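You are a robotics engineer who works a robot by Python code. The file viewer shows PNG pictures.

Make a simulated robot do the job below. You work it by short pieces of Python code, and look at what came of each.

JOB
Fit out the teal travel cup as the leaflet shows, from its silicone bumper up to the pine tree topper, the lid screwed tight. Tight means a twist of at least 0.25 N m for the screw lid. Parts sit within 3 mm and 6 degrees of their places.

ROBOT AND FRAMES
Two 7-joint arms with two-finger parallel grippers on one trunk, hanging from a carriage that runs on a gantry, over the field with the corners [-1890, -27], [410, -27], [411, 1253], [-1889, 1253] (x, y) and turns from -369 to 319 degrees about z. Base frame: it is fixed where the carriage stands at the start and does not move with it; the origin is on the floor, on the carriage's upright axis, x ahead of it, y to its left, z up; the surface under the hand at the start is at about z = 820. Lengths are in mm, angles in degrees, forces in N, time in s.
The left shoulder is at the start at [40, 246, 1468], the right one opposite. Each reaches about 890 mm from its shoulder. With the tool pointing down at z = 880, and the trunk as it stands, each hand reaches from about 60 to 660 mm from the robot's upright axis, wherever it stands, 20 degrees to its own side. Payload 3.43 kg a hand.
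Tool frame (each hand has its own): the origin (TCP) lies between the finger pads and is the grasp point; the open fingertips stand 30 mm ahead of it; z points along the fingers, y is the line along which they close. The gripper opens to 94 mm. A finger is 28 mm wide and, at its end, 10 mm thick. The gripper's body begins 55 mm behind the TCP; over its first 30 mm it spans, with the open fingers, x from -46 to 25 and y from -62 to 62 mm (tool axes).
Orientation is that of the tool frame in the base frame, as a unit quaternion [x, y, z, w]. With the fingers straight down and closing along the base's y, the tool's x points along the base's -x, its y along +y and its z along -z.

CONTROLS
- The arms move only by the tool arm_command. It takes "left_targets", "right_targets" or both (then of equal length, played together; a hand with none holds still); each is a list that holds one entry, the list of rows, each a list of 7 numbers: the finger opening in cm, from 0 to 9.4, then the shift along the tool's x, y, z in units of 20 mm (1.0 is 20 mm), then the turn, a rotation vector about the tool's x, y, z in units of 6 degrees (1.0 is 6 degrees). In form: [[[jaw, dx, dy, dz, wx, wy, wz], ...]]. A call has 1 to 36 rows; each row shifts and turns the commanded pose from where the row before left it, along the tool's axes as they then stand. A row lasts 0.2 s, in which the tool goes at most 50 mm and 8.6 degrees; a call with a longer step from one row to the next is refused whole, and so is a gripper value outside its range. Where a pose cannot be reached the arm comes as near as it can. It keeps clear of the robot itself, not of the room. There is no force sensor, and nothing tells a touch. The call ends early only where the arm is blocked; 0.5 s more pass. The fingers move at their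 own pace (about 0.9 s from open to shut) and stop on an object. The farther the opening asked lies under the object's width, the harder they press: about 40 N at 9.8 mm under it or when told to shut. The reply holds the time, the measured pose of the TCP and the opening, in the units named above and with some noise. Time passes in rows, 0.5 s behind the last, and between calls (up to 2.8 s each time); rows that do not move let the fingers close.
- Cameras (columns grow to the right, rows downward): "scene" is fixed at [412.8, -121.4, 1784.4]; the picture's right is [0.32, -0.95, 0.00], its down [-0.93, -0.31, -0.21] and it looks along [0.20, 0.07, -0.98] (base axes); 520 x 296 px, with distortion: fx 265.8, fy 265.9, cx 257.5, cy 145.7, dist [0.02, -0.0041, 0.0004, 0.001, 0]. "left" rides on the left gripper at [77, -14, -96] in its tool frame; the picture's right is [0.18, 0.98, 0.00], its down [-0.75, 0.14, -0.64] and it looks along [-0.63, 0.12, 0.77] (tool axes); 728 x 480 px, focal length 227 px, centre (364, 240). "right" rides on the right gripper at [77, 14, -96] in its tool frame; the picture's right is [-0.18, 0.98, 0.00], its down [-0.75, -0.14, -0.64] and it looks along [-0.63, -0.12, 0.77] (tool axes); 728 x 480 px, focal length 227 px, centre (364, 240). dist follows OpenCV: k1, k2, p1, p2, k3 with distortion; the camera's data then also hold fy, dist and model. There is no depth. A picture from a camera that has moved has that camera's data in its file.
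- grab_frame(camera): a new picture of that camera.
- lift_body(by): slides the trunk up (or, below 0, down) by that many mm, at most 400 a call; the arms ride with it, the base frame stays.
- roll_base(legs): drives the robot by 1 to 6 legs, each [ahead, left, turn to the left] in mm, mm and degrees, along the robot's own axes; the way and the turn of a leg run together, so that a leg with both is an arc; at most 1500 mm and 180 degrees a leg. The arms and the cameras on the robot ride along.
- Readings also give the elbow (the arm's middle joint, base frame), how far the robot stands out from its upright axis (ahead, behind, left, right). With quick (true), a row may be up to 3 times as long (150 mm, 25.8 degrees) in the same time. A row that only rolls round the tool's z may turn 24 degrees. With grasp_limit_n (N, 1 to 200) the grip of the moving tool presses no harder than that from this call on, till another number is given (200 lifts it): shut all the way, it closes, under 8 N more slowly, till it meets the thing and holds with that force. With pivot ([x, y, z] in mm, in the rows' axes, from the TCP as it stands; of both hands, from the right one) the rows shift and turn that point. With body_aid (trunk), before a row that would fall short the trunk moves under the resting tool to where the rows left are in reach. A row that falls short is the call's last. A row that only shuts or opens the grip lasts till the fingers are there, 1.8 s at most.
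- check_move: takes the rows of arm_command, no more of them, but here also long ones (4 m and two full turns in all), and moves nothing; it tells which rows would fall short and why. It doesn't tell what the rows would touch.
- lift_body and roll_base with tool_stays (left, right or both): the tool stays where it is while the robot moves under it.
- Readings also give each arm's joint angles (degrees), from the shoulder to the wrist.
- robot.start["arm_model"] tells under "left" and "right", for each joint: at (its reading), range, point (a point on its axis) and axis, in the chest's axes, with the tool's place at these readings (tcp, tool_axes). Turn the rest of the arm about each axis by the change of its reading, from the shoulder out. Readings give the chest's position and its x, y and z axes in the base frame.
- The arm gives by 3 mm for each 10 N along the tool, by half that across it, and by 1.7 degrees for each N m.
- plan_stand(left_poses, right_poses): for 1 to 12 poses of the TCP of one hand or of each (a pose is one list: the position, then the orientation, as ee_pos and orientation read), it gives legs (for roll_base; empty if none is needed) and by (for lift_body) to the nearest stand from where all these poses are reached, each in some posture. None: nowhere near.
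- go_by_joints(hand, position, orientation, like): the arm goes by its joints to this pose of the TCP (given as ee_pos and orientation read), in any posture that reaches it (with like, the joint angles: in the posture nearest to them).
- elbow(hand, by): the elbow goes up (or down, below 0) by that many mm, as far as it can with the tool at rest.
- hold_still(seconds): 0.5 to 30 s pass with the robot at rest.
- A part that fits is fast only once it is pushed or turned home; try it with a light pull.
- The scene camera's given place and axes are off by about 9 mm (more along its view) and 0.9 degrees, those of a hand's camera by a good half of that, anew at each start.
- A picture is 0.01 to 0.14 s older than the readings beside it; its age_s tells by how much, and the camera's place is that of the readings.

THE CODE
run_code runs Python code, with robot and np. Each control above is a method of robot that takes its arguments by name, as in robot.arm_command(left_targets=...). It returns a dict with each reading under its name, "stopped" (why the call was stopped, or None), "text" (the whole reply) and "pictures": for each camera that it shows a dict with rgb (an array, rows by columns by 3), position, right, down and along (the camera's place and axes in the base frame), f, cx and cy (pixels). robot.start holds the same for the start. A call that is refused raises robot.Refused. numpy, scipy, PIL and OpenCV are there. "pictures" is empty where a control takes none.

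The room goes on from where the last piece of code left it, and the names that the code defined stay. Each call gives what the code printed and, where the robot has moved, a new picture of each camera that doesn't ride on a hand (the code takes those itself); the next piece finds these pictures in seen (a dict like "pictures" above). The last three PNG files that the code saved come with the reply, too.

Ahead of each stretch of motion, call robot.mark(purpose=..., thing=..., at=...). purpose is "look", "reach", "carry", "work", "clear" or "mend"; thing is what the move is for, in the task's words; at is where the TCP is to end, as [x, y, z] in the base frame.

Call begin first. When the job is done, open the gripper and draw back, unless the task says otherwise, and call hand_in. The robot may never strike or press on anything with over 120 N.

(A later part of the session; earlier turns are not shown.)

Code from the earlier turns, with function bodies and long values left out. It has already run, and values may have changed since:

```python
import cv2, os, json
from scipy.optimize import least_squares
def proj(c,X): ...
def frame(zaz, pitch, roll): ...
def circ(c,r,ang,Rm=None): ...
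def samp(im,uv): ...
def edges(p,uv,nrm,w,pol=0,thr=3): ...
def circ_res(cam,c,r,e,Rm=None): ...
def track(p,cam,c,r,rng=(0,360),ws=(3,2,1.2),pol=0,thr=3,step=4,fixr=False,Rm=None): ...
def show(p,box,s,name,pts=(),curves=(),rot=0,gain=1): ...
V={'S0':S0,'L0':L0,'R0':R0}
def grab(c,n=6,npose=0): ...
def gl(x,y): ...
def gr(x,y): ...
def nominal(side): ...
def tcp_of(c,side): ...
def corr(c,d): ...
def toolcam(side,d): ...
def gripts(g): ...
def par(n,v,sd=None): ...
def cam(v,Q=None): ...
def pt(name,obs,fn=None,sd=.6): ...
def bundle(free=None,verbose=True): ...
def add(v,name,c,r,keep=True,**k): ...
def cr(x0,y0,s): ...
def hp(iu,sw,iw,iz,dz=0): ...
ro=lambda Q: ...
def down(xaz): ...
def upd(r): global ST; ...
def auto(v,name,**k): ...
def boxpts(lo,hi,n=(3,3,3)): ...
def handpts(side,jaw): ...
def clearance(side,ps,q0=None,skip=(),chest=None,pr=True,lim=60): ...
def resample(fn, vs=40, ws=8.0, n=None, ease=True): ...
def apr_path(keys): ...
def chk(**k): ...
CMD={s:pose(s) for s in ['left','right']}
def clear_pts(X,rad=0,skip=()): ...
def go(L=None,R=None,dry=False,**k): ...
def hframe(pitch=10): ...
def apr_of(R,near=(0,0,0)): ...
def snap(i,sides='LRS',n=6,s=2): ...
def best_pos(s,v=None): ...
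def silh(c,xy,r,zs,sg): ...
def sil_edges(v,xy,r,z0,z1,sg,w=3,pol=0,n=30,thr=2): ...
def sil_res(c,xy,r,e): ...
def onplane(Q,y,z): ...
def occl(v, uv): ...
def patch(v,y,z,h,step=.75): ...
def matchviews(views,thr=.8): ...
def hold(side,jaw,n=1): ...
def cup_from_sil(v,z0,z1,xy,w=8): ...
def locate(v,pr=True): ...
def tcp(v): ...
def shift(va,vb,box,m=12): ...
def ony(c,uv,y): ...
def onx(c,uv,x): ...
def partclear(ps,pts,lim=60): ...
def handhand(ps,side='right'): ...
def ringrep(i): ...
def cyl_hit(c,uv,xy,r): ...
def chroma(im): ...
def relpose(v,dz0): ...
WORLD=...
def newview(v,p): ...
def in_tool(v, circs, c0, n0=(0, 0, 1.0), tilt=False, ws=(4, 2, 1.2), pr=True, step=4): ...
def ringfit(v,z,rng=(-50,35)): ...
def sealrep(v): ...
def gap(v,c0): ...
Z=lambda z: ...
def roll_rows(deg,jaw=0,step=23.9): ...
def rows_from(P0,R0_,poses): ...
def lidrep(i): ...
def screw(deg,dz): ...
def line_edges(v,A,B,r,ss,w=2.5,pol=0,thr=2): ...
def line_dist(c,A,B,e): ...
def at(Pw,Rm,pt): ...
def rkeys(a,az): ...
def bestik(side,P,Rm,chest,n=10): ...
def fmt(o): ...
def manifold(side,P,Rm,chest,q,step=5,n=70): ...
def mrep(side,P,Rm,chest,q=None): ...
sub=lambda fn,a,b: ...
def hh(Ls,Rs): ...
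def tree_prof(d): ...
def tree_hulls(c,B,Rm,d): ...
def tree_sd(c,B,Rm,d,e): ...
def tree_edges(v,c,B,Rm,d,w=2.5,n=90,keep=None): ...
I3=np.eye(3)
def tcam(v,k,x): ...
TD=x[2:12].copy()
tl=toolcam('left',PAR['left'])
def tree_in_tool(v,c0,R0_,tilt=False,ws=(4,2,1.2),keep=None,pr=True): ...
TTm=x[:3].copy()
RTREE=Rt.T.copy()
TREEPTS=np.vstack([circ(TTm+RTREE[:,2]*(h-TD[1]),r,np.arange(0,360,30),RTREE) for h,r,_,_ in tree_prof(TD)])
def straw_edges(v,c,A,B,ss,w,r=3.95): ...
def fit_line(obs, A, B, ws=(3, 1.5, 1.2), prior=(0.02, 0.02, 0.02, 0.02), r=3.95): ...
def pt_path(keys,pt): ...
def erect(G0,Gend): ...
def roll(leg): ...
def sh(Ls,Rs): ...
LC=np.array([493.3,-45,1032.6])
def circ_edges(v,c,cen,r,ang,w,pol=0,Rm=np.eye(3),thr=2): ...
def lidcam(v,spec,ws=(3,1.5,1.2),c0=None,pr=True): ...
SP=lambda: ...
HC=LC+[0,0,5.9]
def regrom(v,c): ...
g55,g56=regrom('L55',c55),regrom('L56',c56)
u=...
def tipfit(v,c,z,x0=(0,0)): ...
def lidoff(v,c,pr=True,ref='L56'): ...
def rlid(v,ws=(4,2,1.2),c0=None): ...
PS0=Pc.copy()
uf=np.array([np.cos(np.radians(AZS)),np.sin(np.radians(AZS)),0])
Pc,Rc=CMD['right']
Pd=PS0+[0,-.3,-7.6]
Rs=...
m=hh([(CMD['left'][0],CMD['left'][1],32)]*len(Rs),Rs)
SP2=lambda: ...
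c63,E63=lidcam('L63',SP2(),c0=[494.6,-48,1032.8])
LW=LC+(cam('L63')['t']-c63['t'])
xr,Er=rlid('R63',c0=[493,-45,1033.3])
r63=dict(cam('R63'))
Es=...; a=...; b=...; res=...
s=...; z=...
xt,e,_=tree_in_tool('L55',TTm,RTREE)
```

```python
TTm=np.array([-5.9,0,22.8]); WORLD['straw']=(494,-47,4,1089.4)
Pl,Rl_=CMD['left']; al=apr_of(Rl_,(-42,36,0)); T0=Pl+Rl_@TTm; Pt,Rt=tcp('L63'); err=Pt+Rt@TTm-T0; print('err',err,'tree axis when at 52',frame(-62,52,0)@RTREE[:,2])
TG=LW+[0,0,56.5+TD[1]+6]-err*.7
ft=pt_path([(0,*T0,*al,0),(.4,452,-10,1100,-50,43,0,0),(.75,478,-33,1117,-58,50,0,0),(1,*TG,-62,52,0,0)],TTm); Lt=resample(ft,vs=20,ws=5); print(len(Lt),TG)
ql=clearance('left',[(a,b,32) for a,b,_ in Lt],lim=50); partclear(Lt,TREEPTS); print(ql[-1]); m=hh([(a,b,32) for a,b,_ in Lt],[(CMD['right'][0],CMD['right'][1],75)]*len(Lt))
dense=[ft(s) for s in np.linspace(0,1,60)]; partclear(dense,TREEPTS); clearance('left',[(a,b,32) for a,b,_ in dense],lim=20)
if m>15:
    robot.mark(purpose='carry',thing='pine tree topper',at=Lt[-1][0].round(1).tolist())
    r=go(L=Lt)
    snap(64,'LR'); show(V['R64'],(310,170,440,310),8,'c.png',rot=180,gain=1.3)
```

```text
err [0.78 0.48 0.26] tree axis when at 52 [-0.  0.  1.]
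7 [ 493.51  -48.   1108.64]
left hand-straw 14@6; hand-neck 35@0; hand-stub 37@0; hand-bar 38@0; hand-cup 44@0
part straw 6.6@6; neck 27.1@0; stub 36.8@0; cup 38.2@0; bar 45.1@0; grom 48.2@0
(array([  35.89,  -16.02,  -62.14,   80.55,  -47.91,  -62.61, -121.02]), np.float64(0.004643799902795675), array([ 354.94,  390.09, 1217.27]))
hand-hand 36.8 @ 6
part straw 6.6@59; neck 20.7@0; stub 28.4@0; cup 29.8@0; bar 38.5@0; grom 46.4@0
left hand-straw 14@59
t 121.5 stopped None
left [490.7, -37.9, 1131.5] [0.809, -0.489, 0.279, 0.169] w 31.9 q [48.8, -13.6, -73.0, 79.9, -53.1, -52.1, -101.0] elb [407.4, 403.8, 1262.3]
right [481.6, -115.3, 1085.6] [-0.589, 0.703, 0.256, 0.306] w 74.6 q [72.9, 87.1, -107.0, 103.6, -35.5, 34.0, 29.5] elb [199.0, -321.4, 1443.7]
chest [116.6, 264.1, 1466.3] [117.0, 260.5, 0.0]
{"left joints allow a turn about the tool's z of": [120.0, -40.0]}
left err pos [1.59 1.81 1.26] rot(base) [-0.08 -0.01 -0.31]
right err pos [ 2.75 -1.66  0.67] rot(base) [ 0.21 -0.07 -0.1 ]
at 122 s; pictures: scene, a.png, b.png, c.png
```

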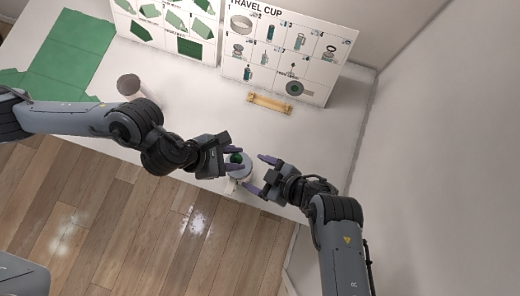

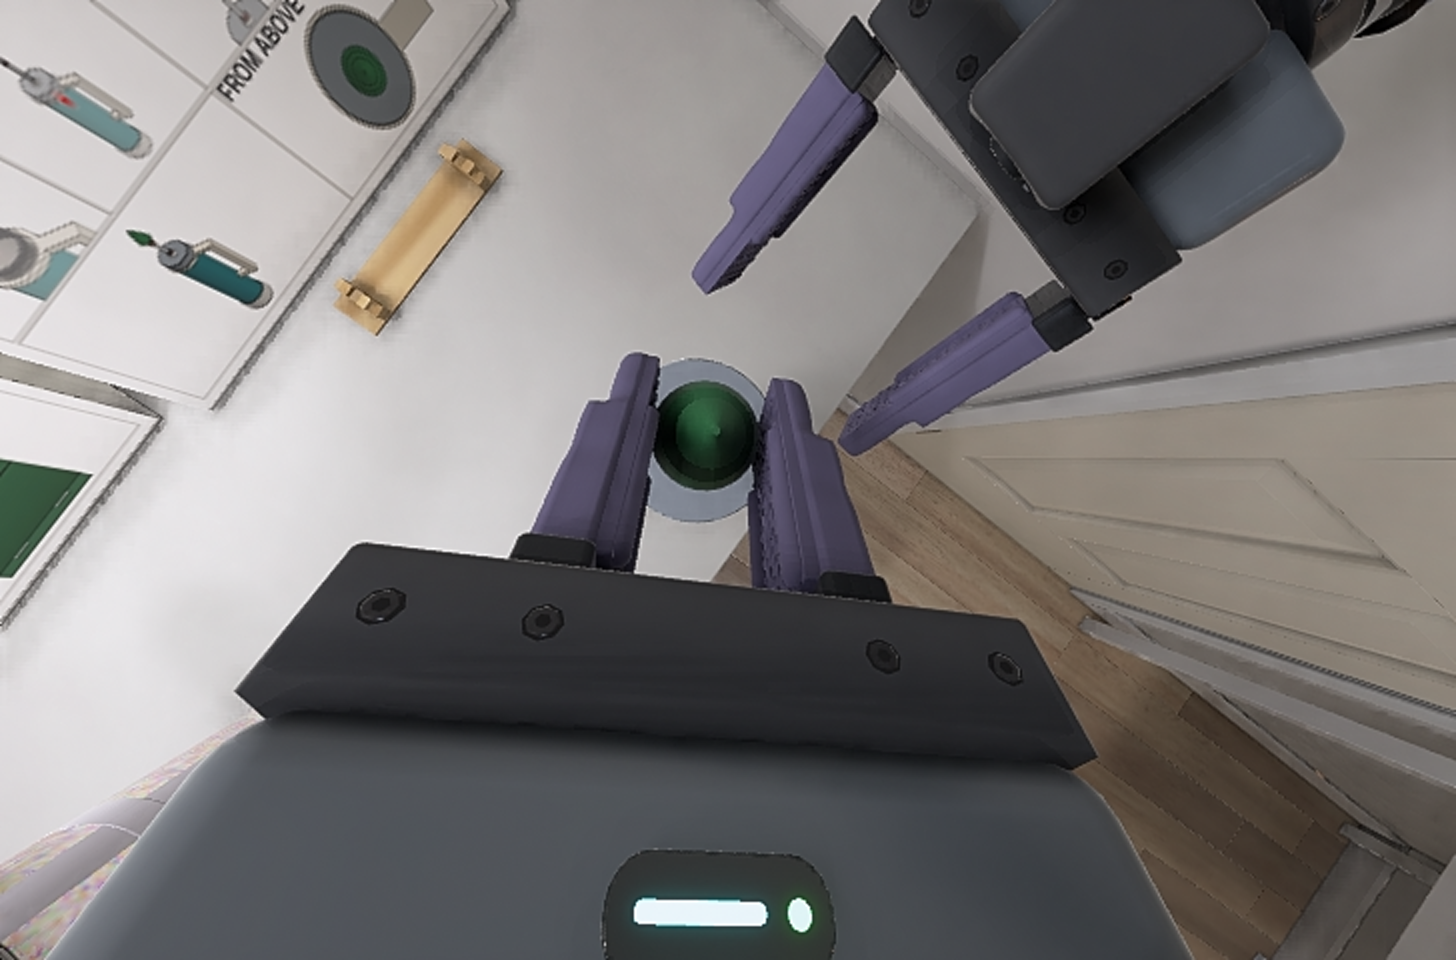

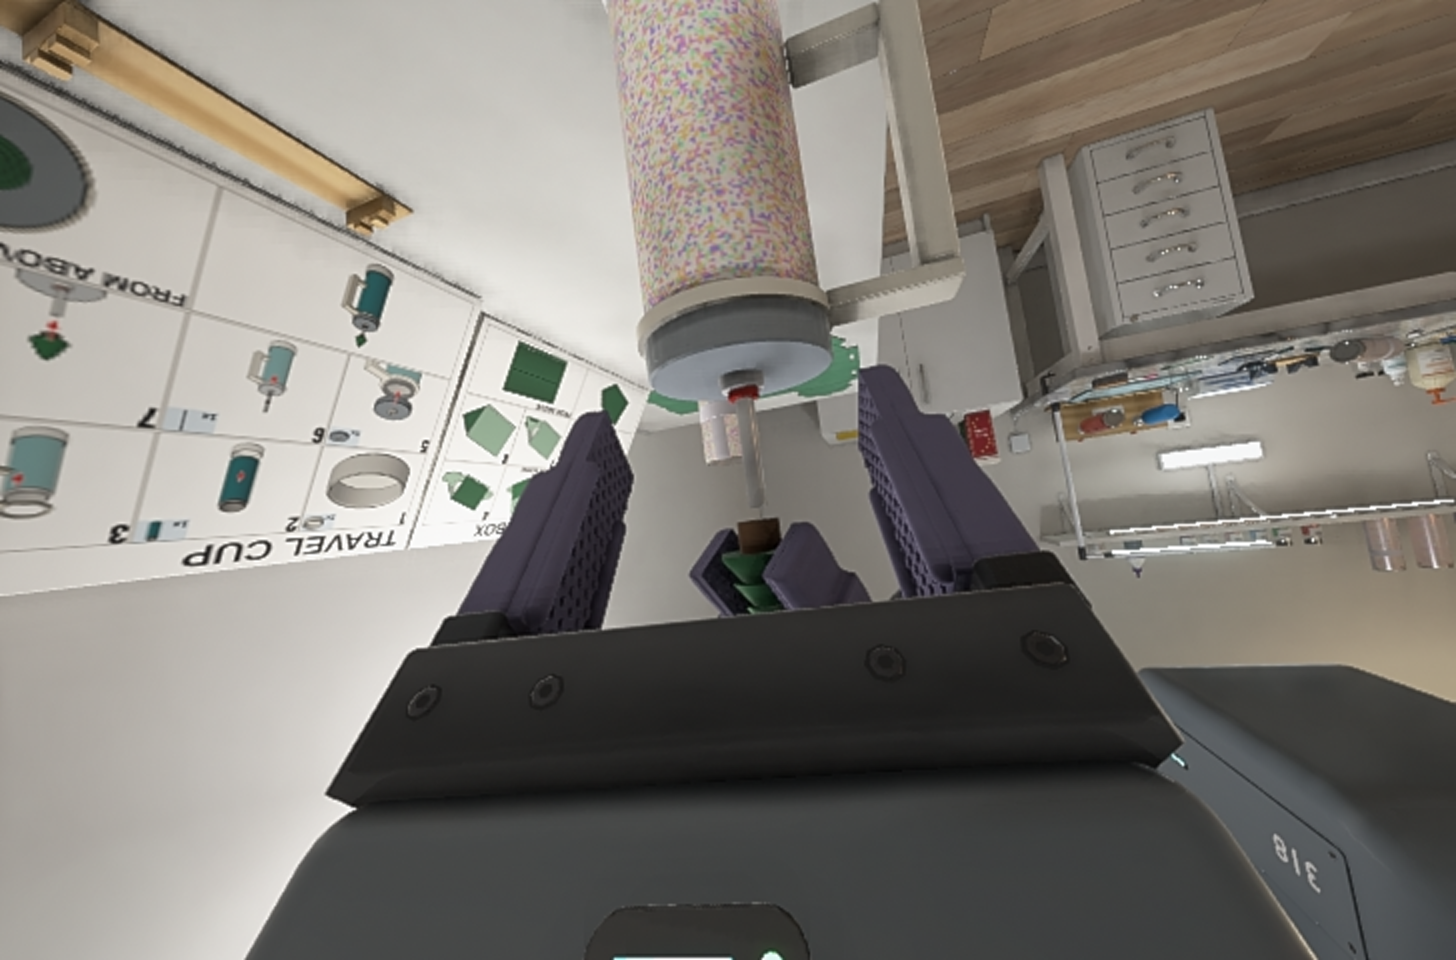

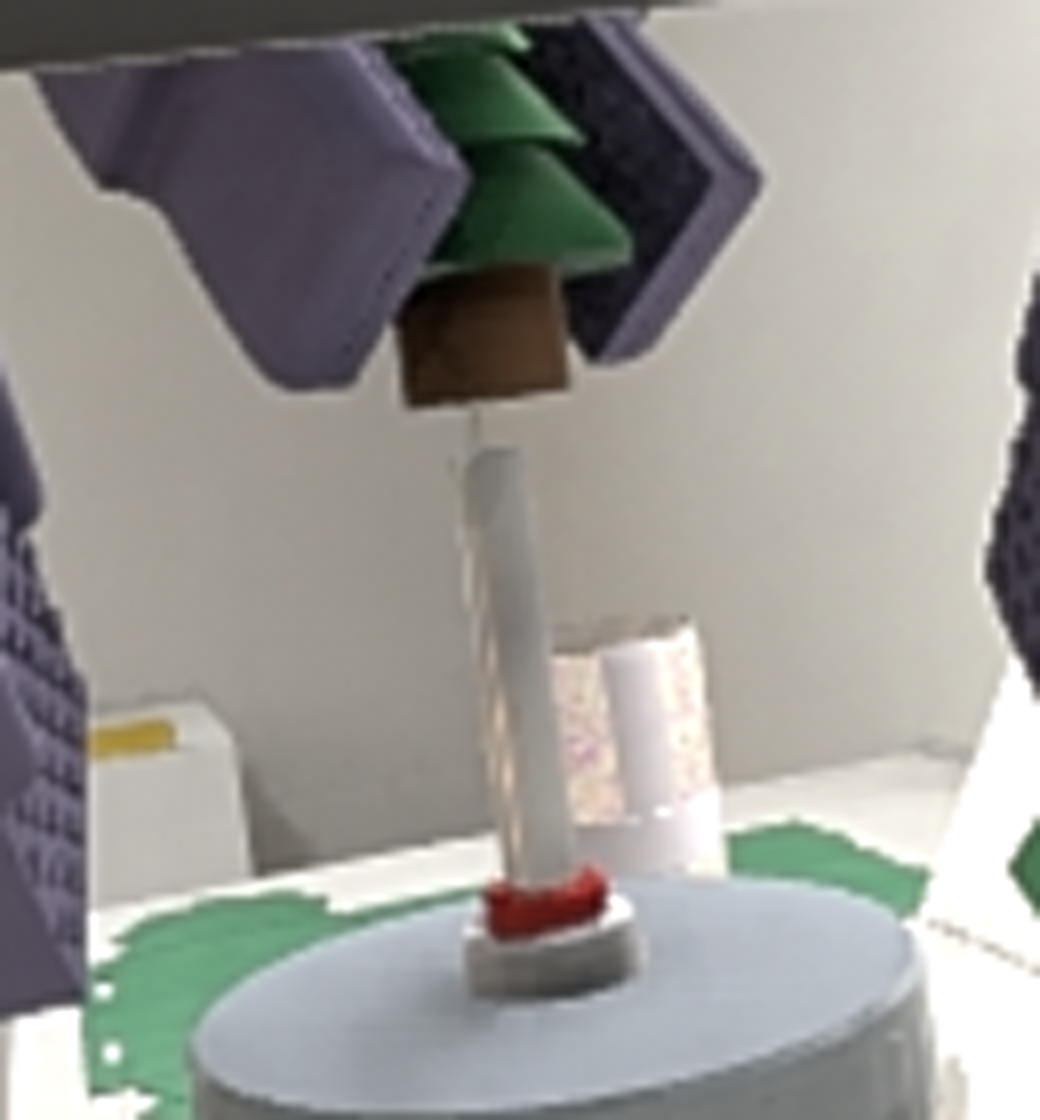

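```python
def top_off(i,hz):
    v=f'L{i}'; c=cam(v); Pt,Rt=tcp(v); rim=Pt+Rt@TTm; ax=Rt@RTREE[:,2]; base=rim-ax*TD[1]
    x=np.r_[base[:2],base[2]-56.5-hz]; azf=-62
    ang=np.r_[np.arange(-22,44,2.),np.arange(148,212,2.)]+azf
    for w in (4,2,1.2):
        e=circ_edges(v,c,x,38.55,ang,w,1,thr=3); z0=base[2]-56.5-hz
        s=least_squares(lambda x:np.r_[circ_res(c,x,38.55,e,I3),(x[2]-z0)*.05],x,loss='cauchy',f_scale=.25); x=s.x
    print(v,'base',base,'lid',x,'topper minus axis',base[:2]-x[:2],'gap',base[2]-x[2]-56.5,'tilt',np.degrees(ax[:2]),len(e),round(float(np.median(np.abs(s.fun))),2))
    show(V[v],(300,165,410,275),9,'a.png',pts=[e],curves=[proj(c,circ(x,38.55,np.arange(0,361,5))),proj(c,circ(rim,17,np.arange(0,361,5)))])
    return base[:2]-x[:2]
o1=top_off(64,5.5)
# right view: trunk sides and bottom against the lid's axis
def trunk_off(i,hz):
    v=f'R{i}'; xr,Er=rlid(v,c0=[492.7,-47.1,1033.6]); c=dict(cam(v)); c['t']=c['t']+LC-xr
    n=np.cross([0,0,1],LC-c['t']); n/=np.linalg.norm(n); x=np.array([0,hz,8.58,0]); azc=np.degrees(np.arctan2(c['t'][1]-LC[1],c['t'][0]-LC[0]))
    for w in (3,1.5,1.2):
        Bf=lambda x:LC+n*x[0]+[0,0,56.5+x[1]]; Tf=lambda x:Bf(x)+[0,0,10]+n*np.radians(x[3])*10
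        El=line_edges((v,c),Bf(x),Tf(x),x[2],np.arange(1,4.6,.5),w=w,pol=1); eb=circ_edges(v,c,Bf(x),x[2],azc+180+np.r_[np.arange(-60,-30,5.),np.arange(35,65,5.)],w,0)
        s=least_squares(lambda x:np.concatenate([np.abs(line_dist(c,Bf(x),Tf(x),k))-x[2] for k in El]+[(proj(c,circ(Bf(x),x[2],azc+180+np.r_[np.arange(-60,-30,5.),np.arange(35,65,5.)]))[:,1].mean()-eb[:,1].mean(),),[x[3]*5]]),x); x=s.x
    print(v,'side offset',x[0],'along',n[:2],'gap',x[1],'R',x[2]); show(V[v],(345,215,410,285),14,'b.png',pts=El+[eb],curves=[proj(c,circ(LC+[0,0,h],3.95,np.arange(0,361,10))) for h in (56.5,40)]+[proj(c,circ(Bf(x),x[2],np.arange(0,361,10)))],rot=180,gain=1.3)
    return x,n
x,n=trunk_off(64,5.5); print('left view along the same line',o1@n[:2]); os.remove('c.png')
```

```text
L64 base [ 494.65  -45.59 1095.36] lid [ 493.22  -47.45 1035.54] topper minus axis [1.44 1.86] gap 3.3288660341052037 tilt [0.02 0.26] 64 0.19
R64 lid [ 493.38  -45.01 1033.08] 0.27
R64 side offset -0.8650078958942298 along [-0.97  0.24] gap 5.470114120275356 R 8.739026933228152
left view along the same line -0.9488237087307875
at 122 s; pictures: a.png, b.png
```

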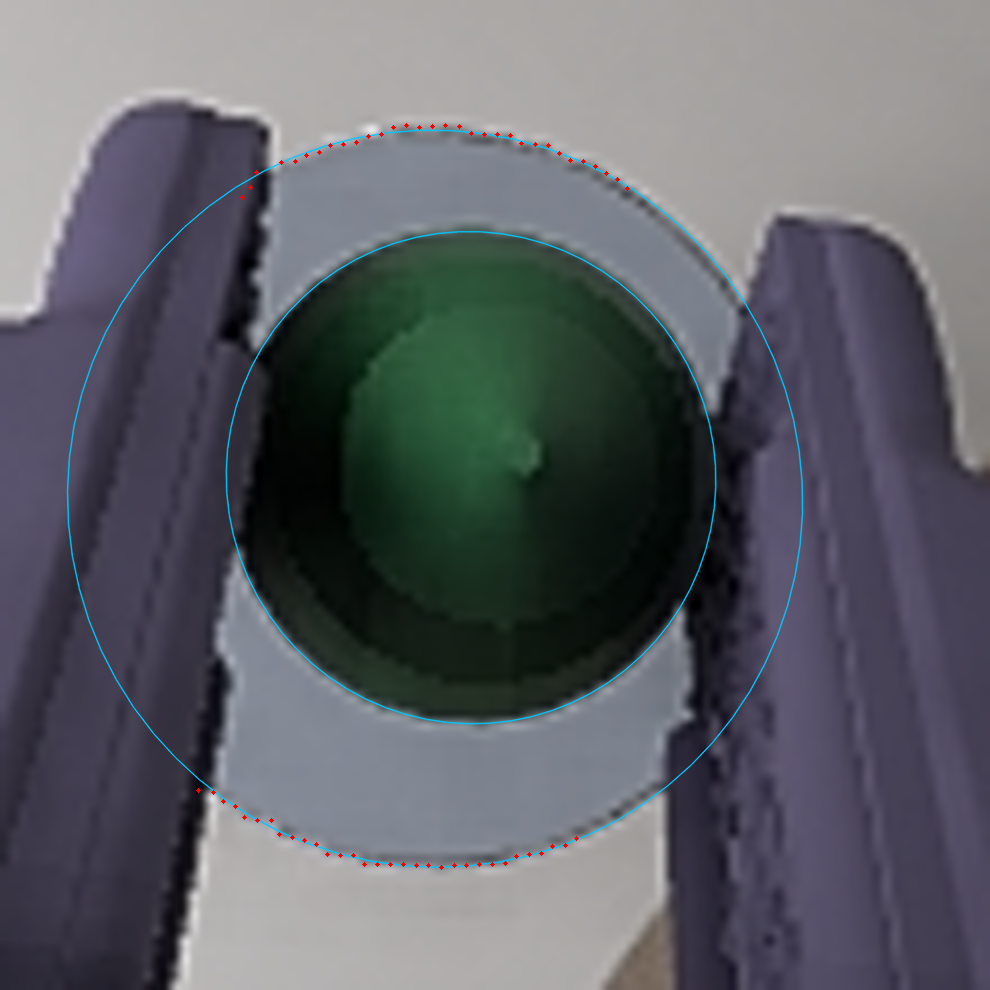

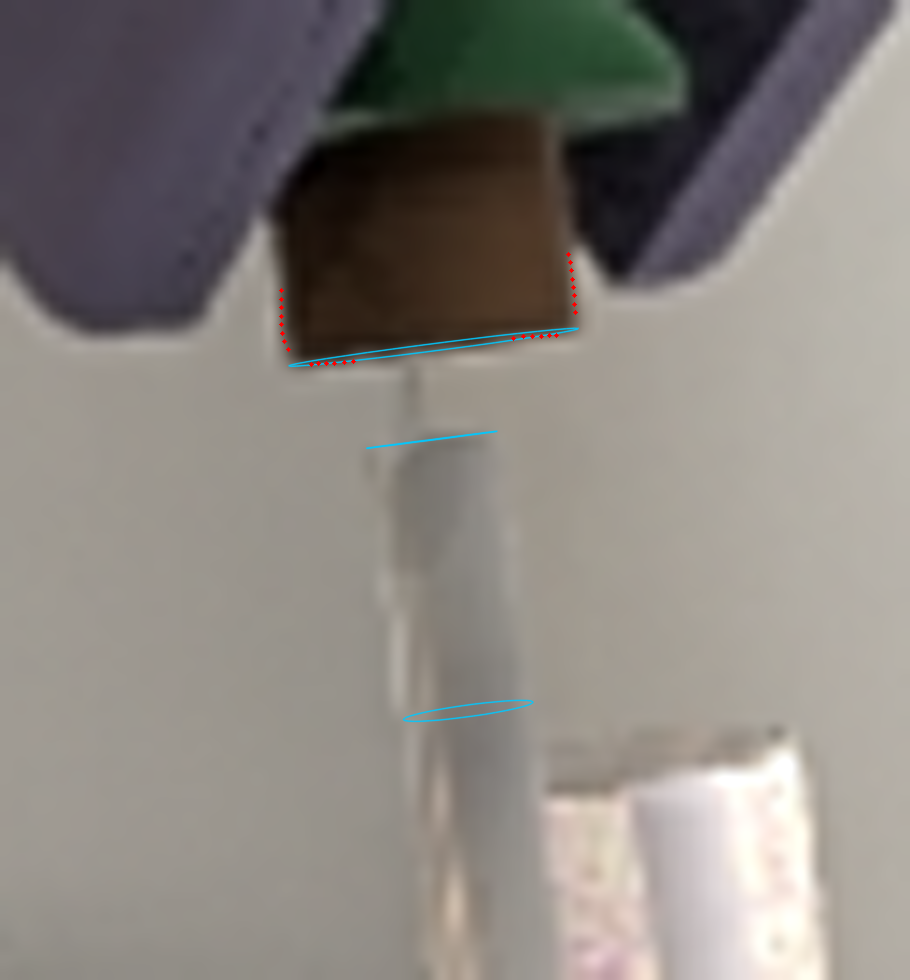

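```python
Pc,Rc=CMD['left']; D=np.array([-1.3,-1.65,-3.2])
robot.mark(purpose='carry',thing='pine tree topper',at=(Pc+D).round(1).tolist())
r=go(L=[(Pc+D*[.8,.8,.4],Rc,0),(Pc+D,Rc,0)])
snap(65,'LR')
o1=top_off(65,2.3); x,n=trunk_off(65,2.3); print('left view along the same line',o1@n[:2])
```

```text
t 122.2 stopped None
left [488.2, -38.4, 1127.2] [0.809, -0.489, 0.279, 0.169] w 31.9 q [48.8, -13.8, -73.7, 79.5, -52.3, -52.0, -101.3] elb [404.4, 399.5, 1262.0]
right [481.6, -115.3, 1085.6] [-0.589, 0.703, 0.256, 0.306] w 74.6 q [72.9, 87.1, -107.0, 103.6, -35.5, 34.0, 29.5] elb [199.0, -321.4, 1443.7]
chest [116.6, 264.1, 1466.3] [117.0, 260.5, 0.0]
{"left joints allow a turn about the tool's z of": [120.0, -40.0]}
left err pos [0.39 2.96 0.16] rot(base) [-0.08 -0.01 -0.31]
right err pos [ 2.75 -1.66  0.67] rot(base) [ 0.21 -0.07 -0.1 ]
L65 base [ 492.48  -47.1  1091.7 ] lid [ 493.15  -46.48 1035.33] topper minus axis [-0.67 -0.62] gap -0.12793856304347173 tilt [-0.12  0.23] 58 0.16
R65 lid [ 493.5   -44.4  1032.99] 0.24
R65 side offset 0.3681341529289394 along [-0.97  0.24] gap 2.5850011684260887 R 8.859201248490566
left view along the same line 0.5009831743319454
at 122 s; pictures: scene, a.png, b.png
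```

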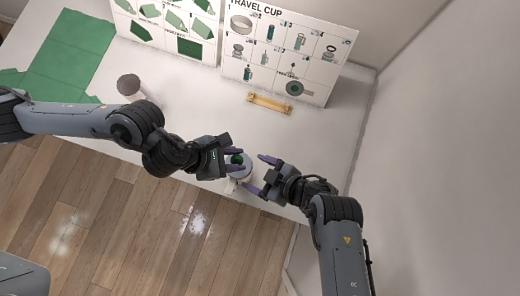

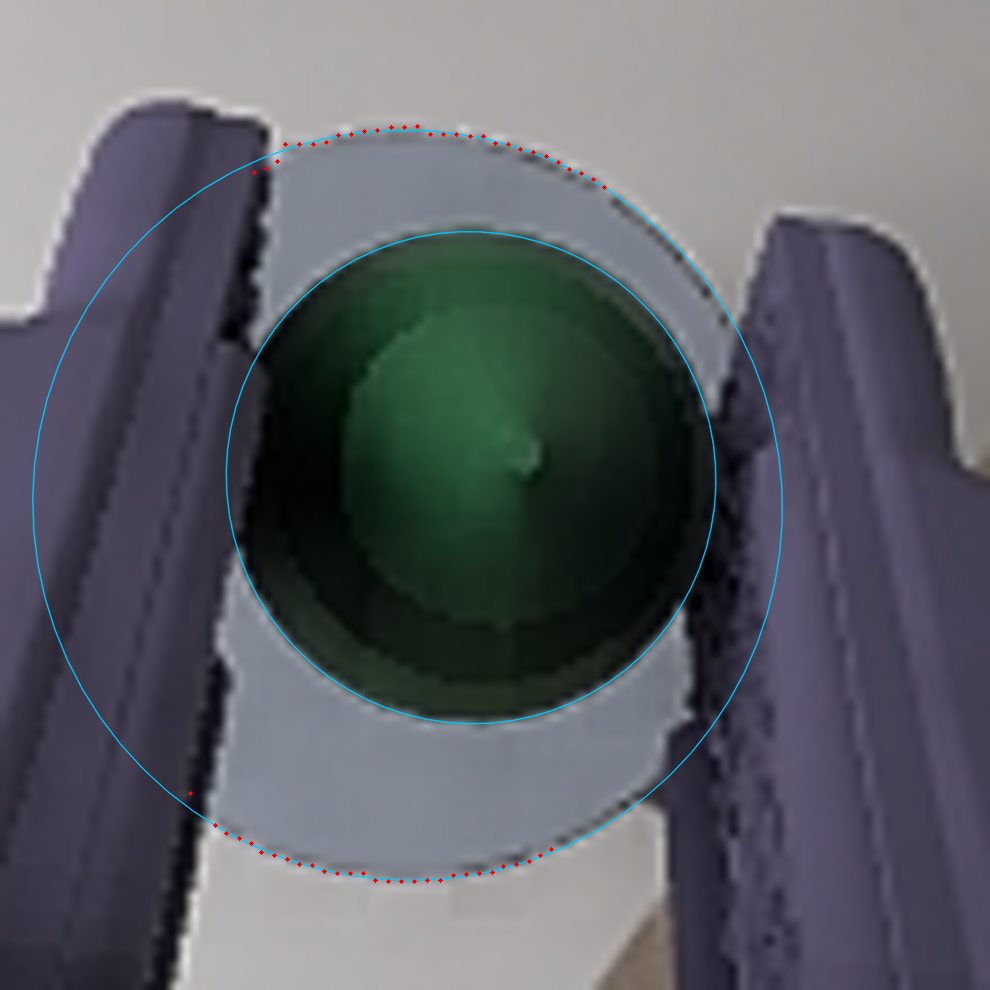

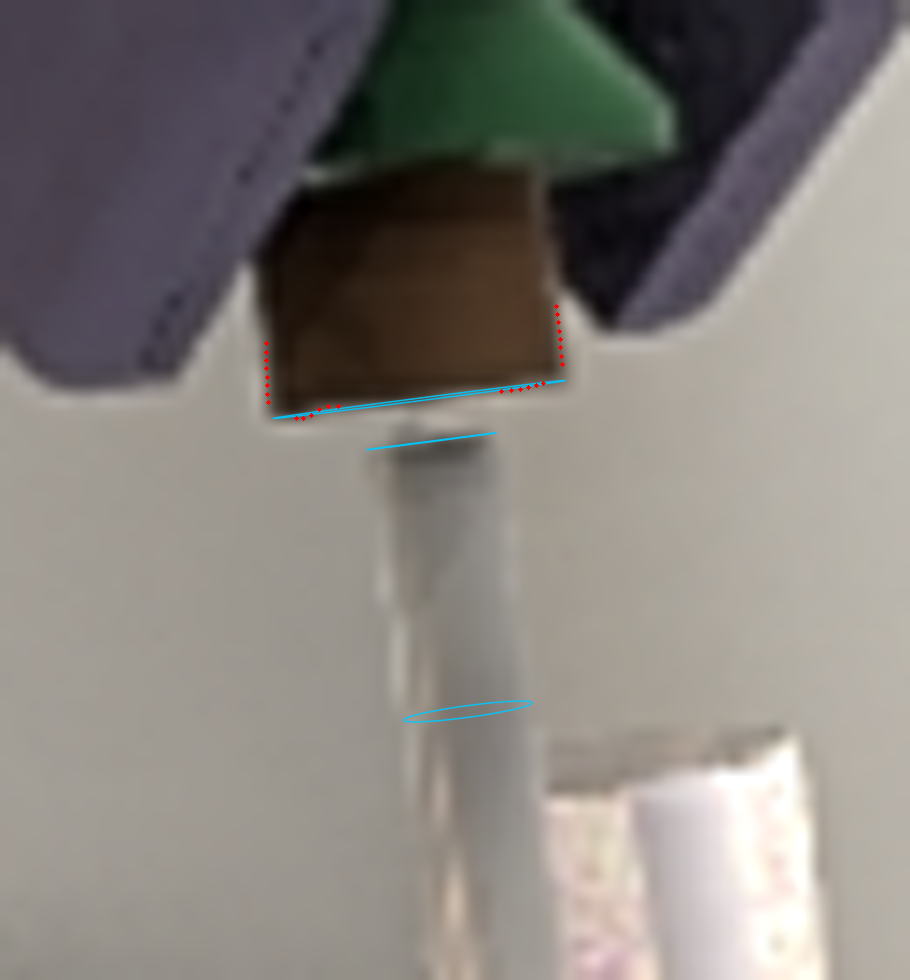

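```python
Pc,Rc=CMD['left']; D=np.array([.5,.45,-7.3]); PT0=Pc.copy()
robot.mark(purpose='carry',thing='pine tree topper',at=(Pc+D).round(1).tolist())
r=go(L=[(Pc+D*[1,1,.15],Rc,0),(Pc+D*[1,1,.55],Rc,0),(Pc+D,Rc,0)])
snap(66,'LR')
o1=top_off(66,-4.8); x,n=trunk_off(66,-4.5); print('apex',shift('L65','L66',(350,208,368,226)),'lid in right view',shift('R65','R66',(320,145,420,205)))
```

```text
t 123.6 stopped None
left [488.4, -40.2, 1120.3] [0.809, -0.489, 0.278, 0.169] w 31.9 q [48.7, -13.5, -74.8, 79.0, -50.5, -51.3, -102.1] elb [405.6, 401.4, 1261.7]
right [481.7, -115.4, 1085.6] [-0.589, 0.703, 0.256, 0.306] w 74.6 q [72.9, 87.1, -107.0, 103.6, -35.5, 34.0, 29.5] elb [199.0, -321.4, 1443.7]
chest [116.6, 264.1, 1466.3] [117.0, 260.4, 0.0]
{"left joints allow a turn about the tool's z of": [120.0, -40.0]}
left err pos [0.09 0.71 0.56] rot(base) [-0.03  0.09 -0.33]
right err pos [ 2.85 -1.76  0.67] rot(base) [ 0.21 -0.07 -0.1 ]
L66 base [ 492.64  -48.44 1084.63] lid [ 493.24  -47.29 1035.27] topper minus axis [-0.61 -1.15] gap -7.13839042110385 tilt [-0.01  0.31] 58 0.15
R66 lid [ 493.35  -45.24 1033.14] 0.3
R66 side offset 0.1548353853613278 along [-0.97  0.24] gap -5.73755654962255 R 8.948715644482117
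apex [ 0.02 -0.    1.  ] lid in right view [ 0.03 -0.06  0.99]
at 124 s; pictures: scene, a.png, b.png
```

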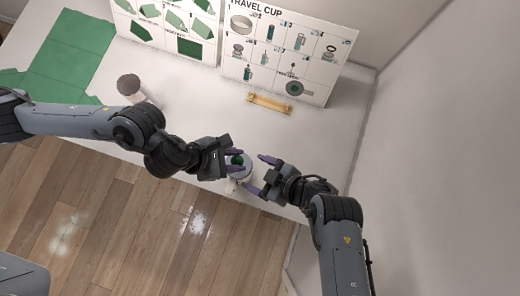

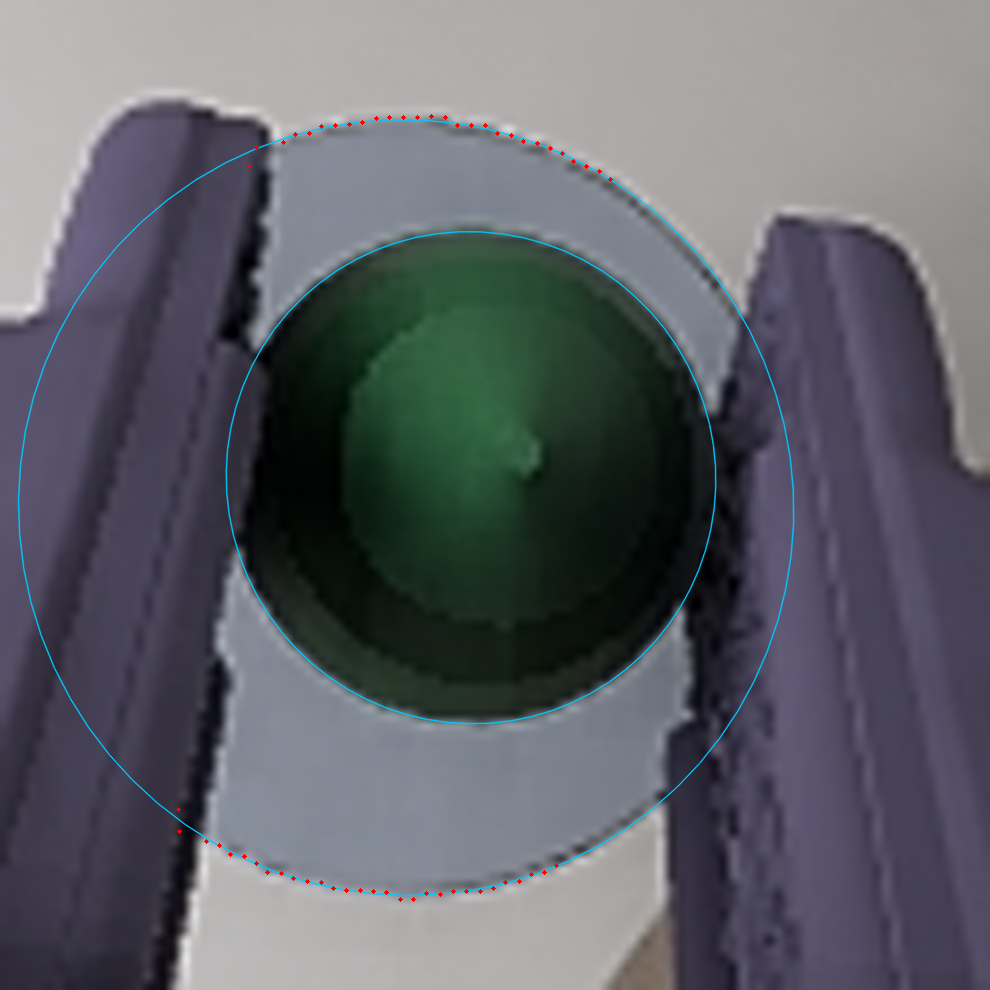

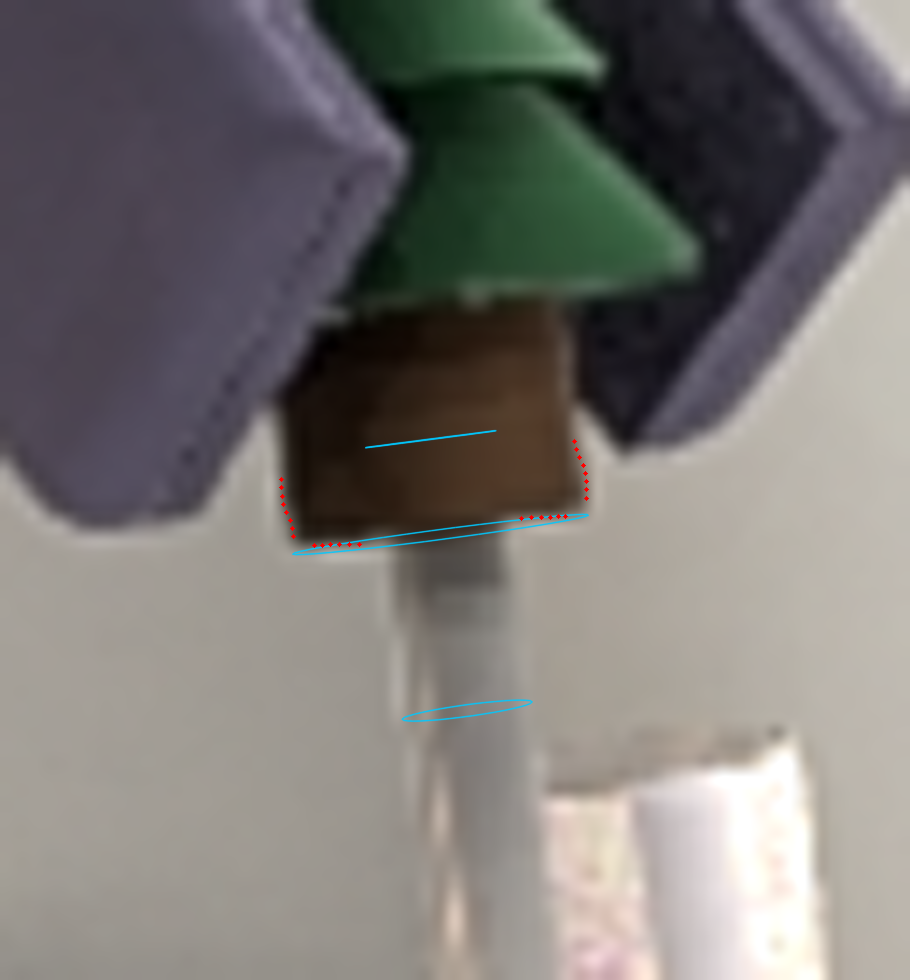

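```python
Pc,Rc=CMD['left']; D=np.array([.3,.4,-10.])
robot.mark(purpose='work',thing='pine tree topper',at=(Pc+D).round(1).tolist())
r=go(L=[(Pc+D*[1,1,.3],Rc,0),(Pc+D*[1,1,.7],Rc,0),(Pc+D,Rc,0)],grasp_limit_n=32)
snap(67,'LR')
def toprep(i,ref):
    sp=shift(f'R{ref}',f'R{i}',(372,252,392,272),m=16); print('topper moved in right view (px)',sp,'apex in hand',shift('L65',f'L{i}',(350,208,368,226)),'lid in right view',shift('R65',f'R{i}',(320,145,420,205)))
    P,Rt=tcp(f'L{i}'); print('rim by left camera pose',P+Rt@TTm,'cmd',CMD['left'][0]+CMD['left'][1]@TTm)
    c=dict(cam('R65')); c['t']=c['t']+LC-[493.5,-44.4,1032.99]
    show(V[f'R{i}'],(330,175,425,290),10,'b.png',curves=[proj(c,circ(LC+[0,0,56.5-h],r_,np.arange(0,361,10))) for h,r_ in ((0,3.95),(5,8.6),(10,8.6),(15,8.6),(20,8.6))],rot=180,gain=1.3)
    show(V[f'L{i}'],(300,165,410,275),7,'a.png',curves=[proj(tl,circ(TTm,17,np.arange(0,361,5),RTREE))],gain=1.3)
toprep(67,66)
```

```text
t 124.5 stopped None
left [488.6, -39.6, 1112.7] [0.809, -0.489, 0.279, 0.169] w 31.8 q [48.7, -13.2, -75.9, 78.4, -48.9, -50.5, -102.9] elb [403.0, 401.4, 1260.7]
right [481.8, -115.4, 1085.8] [-0.589, 0.703, 0.256, 0.306] w 74.6 q [72.9, 87.1, -107.0, 103.6, -35.5, 34.0, 29.5] elb [199.0, -321.4, 1443.7]
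chest [116.7, 264.0, 1466.4] [117.0, 260.5, 0.0]
{"left joints allow a turn about the tool's z of": [120.0, -40.0]}
left err pos [-0.01  0.91  2.96] rot(base) [-0.08 -0.01 -0.31]
right err pos [ 2.95 -1.76  0.87] rot(base) [ 0.21 -0.07 -0.1 ]
topper moved in right view (px) [-3.13 -9.49  0.95] apex in hand [ 0.03 -0.01  1.  ] lid in right view [-0.8  -0.15  0.97]
rim by left camera pose [ 494.08  -48.04 1090.54] cmd [ 493.01  -48.8  1088.14]
at 124 s; pictures: scene, b.png, a.png
```

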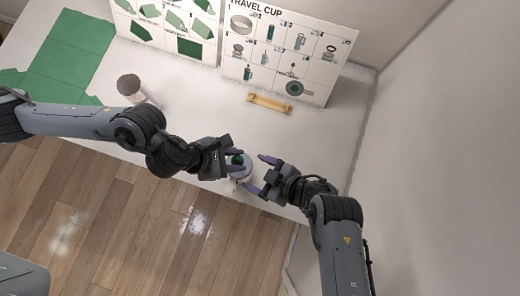

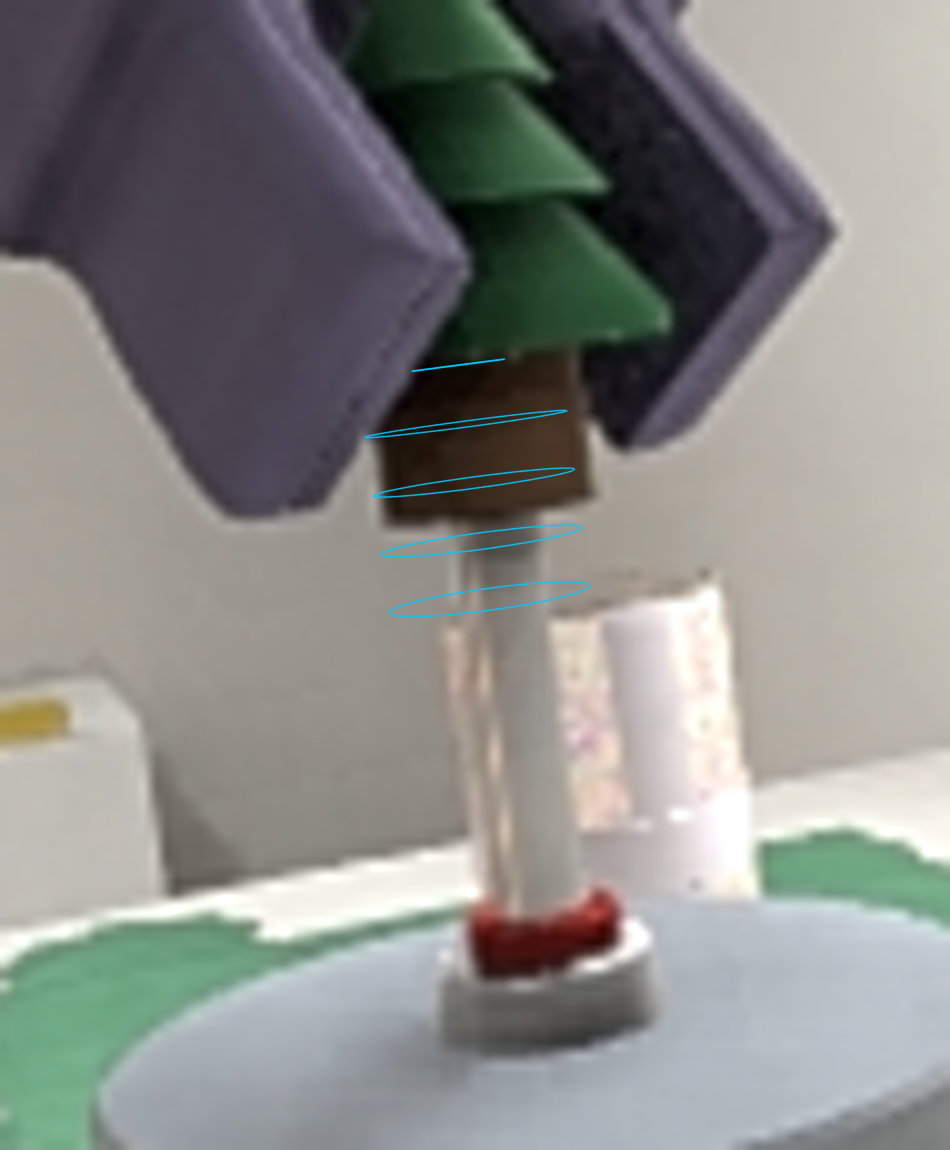

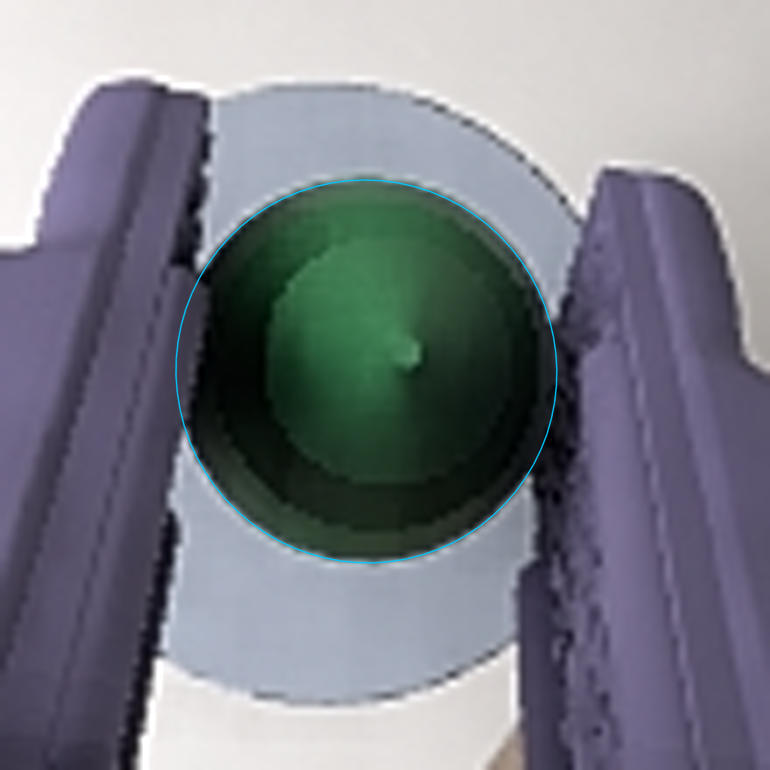

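```python
Pc,Rc=CMD['left']; PT1=Pc.copy(); D=np.array([-.4,-.5,-3.6])
robot.mark(purpose='work',thing='pine tree topper',at=(Pc+D).round(1).tolist())
r=go(L=[(Pc+D*.5,Rc,0),(Pc+D,Rc,0)])
snap(68,'LR'); toprep(68,67); print('trunk',shift('R67','R68',(362,232,392,244)))
```

```text
t 125.0 stopped None
left [489.1, -39.8, 1112.9] [0.809, -0.488, 0.281, 0.17] w 31.8 q [48.8, -13.2, -76.2, 78.4, -48.2, -50.3, -103.2] elb [403.0, 401.4, 1260.7]
right [482.2, -115.7, 1085.8] [-0.588, 0.703, 0.255, 0.307] w 74.6 q [72.9, 87.1, -107.1, 103.6, -35.5, 34.0, 29.5] elb [199.0, -321.4, 1443.7]
chest [116.9, 263.9, 1466.5] [117.0, 260.5, 0.0]
{"left joints allow a turn about the tool's z of": [120.0, -40.0]}
left err pos [0.89 1.21 6.76] rot(base) [-0.32 -0.12 -0.21]
right err pos [ 3.35 -2.06  0.87] rot(base) [ 0.23 -0.19 -0.24]
topper moved in right view (px) [-0.1  -0.32  0.98] apex in hand [ 0.   -0.65  0.99] lid in right view [-0.8  -0.91  0.93]
rim by left camera pose [ 494.15  -49.11 1090.75] cmd [ 492.61  -49.3  1084.54]
trunk [-0.06 -0.52  0.98]
at 125 s; pictures: scene, b.png, a.png
```

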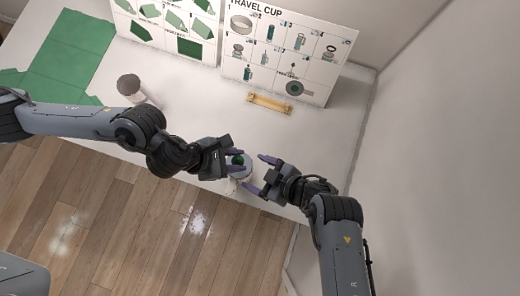

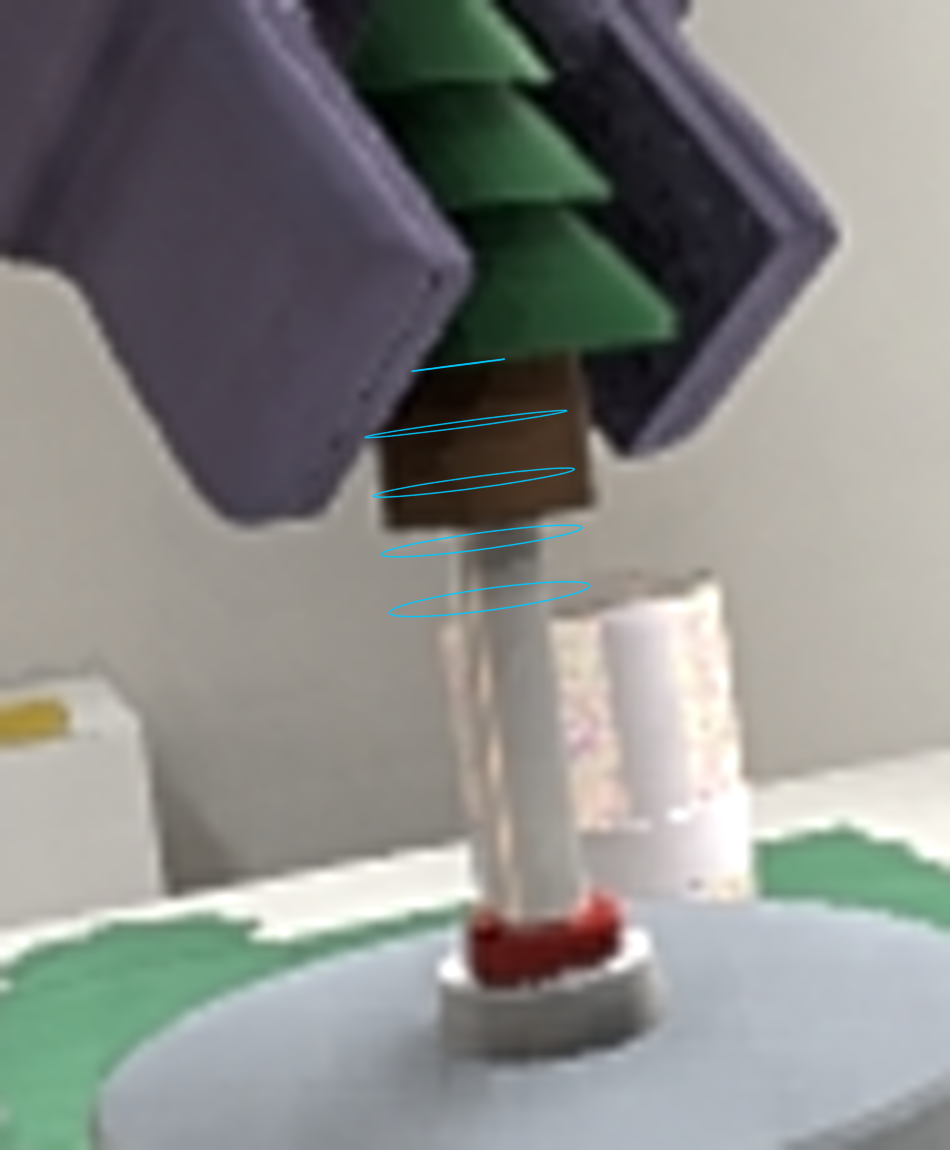

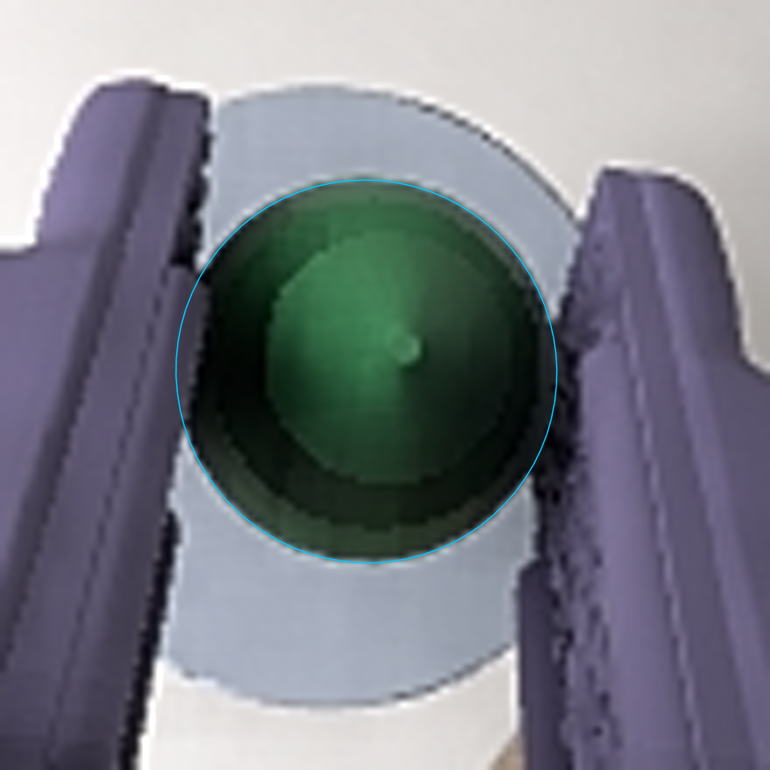

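```python
Pc,Rc=CMD['left']
Ls=[(PT1+[-.4,g,h],Rc,0) for g,h in ((-.2,0),(.2,3.2),(.2,5.3))]
robot.mark(purpose='work',thing='pine tree topper',at=Ls[-1][0].round(1).tolist())
r=go(L=Ls)
snap(69,'LR'); toprep(69,67); print('trunk',shift('R67','R69',(362,232,392,244)),'lid',shift('R67','R69',(320,145,420,205)),'collar',shift('R67','R69',(360,186,384,204)),'bg',shift('R67','R69',(40,200,200,280)))
```

```text
t 126.1 stopped None
left [489.4, -39.8, 1116.1] [0.809, -0.489, 0.279, 0.169] w 31.8 q [48.9, -13.4, -75.5, 78.4, -49.7, -50.7, -102.4] elb [404.5, 401.8, 1260.3]
right [481.7, -115.3, 1085.8] [-0.589, 0.703, 0.256, 0.306] w 74.6 q [73.0, 87.1, -107.0, 103.6, -35.5, 34.0, 29.5] elb [199.0, -321.4, 1443.7]
chest [116.6, 264.1, 1466.2] [117.0, 260.5, 0.0]
{"left joints allow a turn about the tool's z of": [120.0, -40.0]}
left err pos [1.19 0.51 1.06] rot(base) [-0.08 -0.01 -0.31]
right err pos [ 2.85 -1.66  0.87] rot(base) [ 0.21 -0.07 -0.1 ]
topper moved in right view (px) [0.11 3.77 0.98] apex in hand [ 0.02 -0.84  0.99] lid in right view [-0.46 -0.34  0.94]
rim by left camera pose [ 494.22  -48.04 1093.35] cmd [ 492.61  -48.6  1093.44]
trunk [0.28 3.45 0.97] lid [ 0.12 -0.07  0.95] collar [0.23 2.82 0.76] bg [-0.07 -0.02  1.  ]
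at 126 s; pictures: scene, b.png, a.png
```

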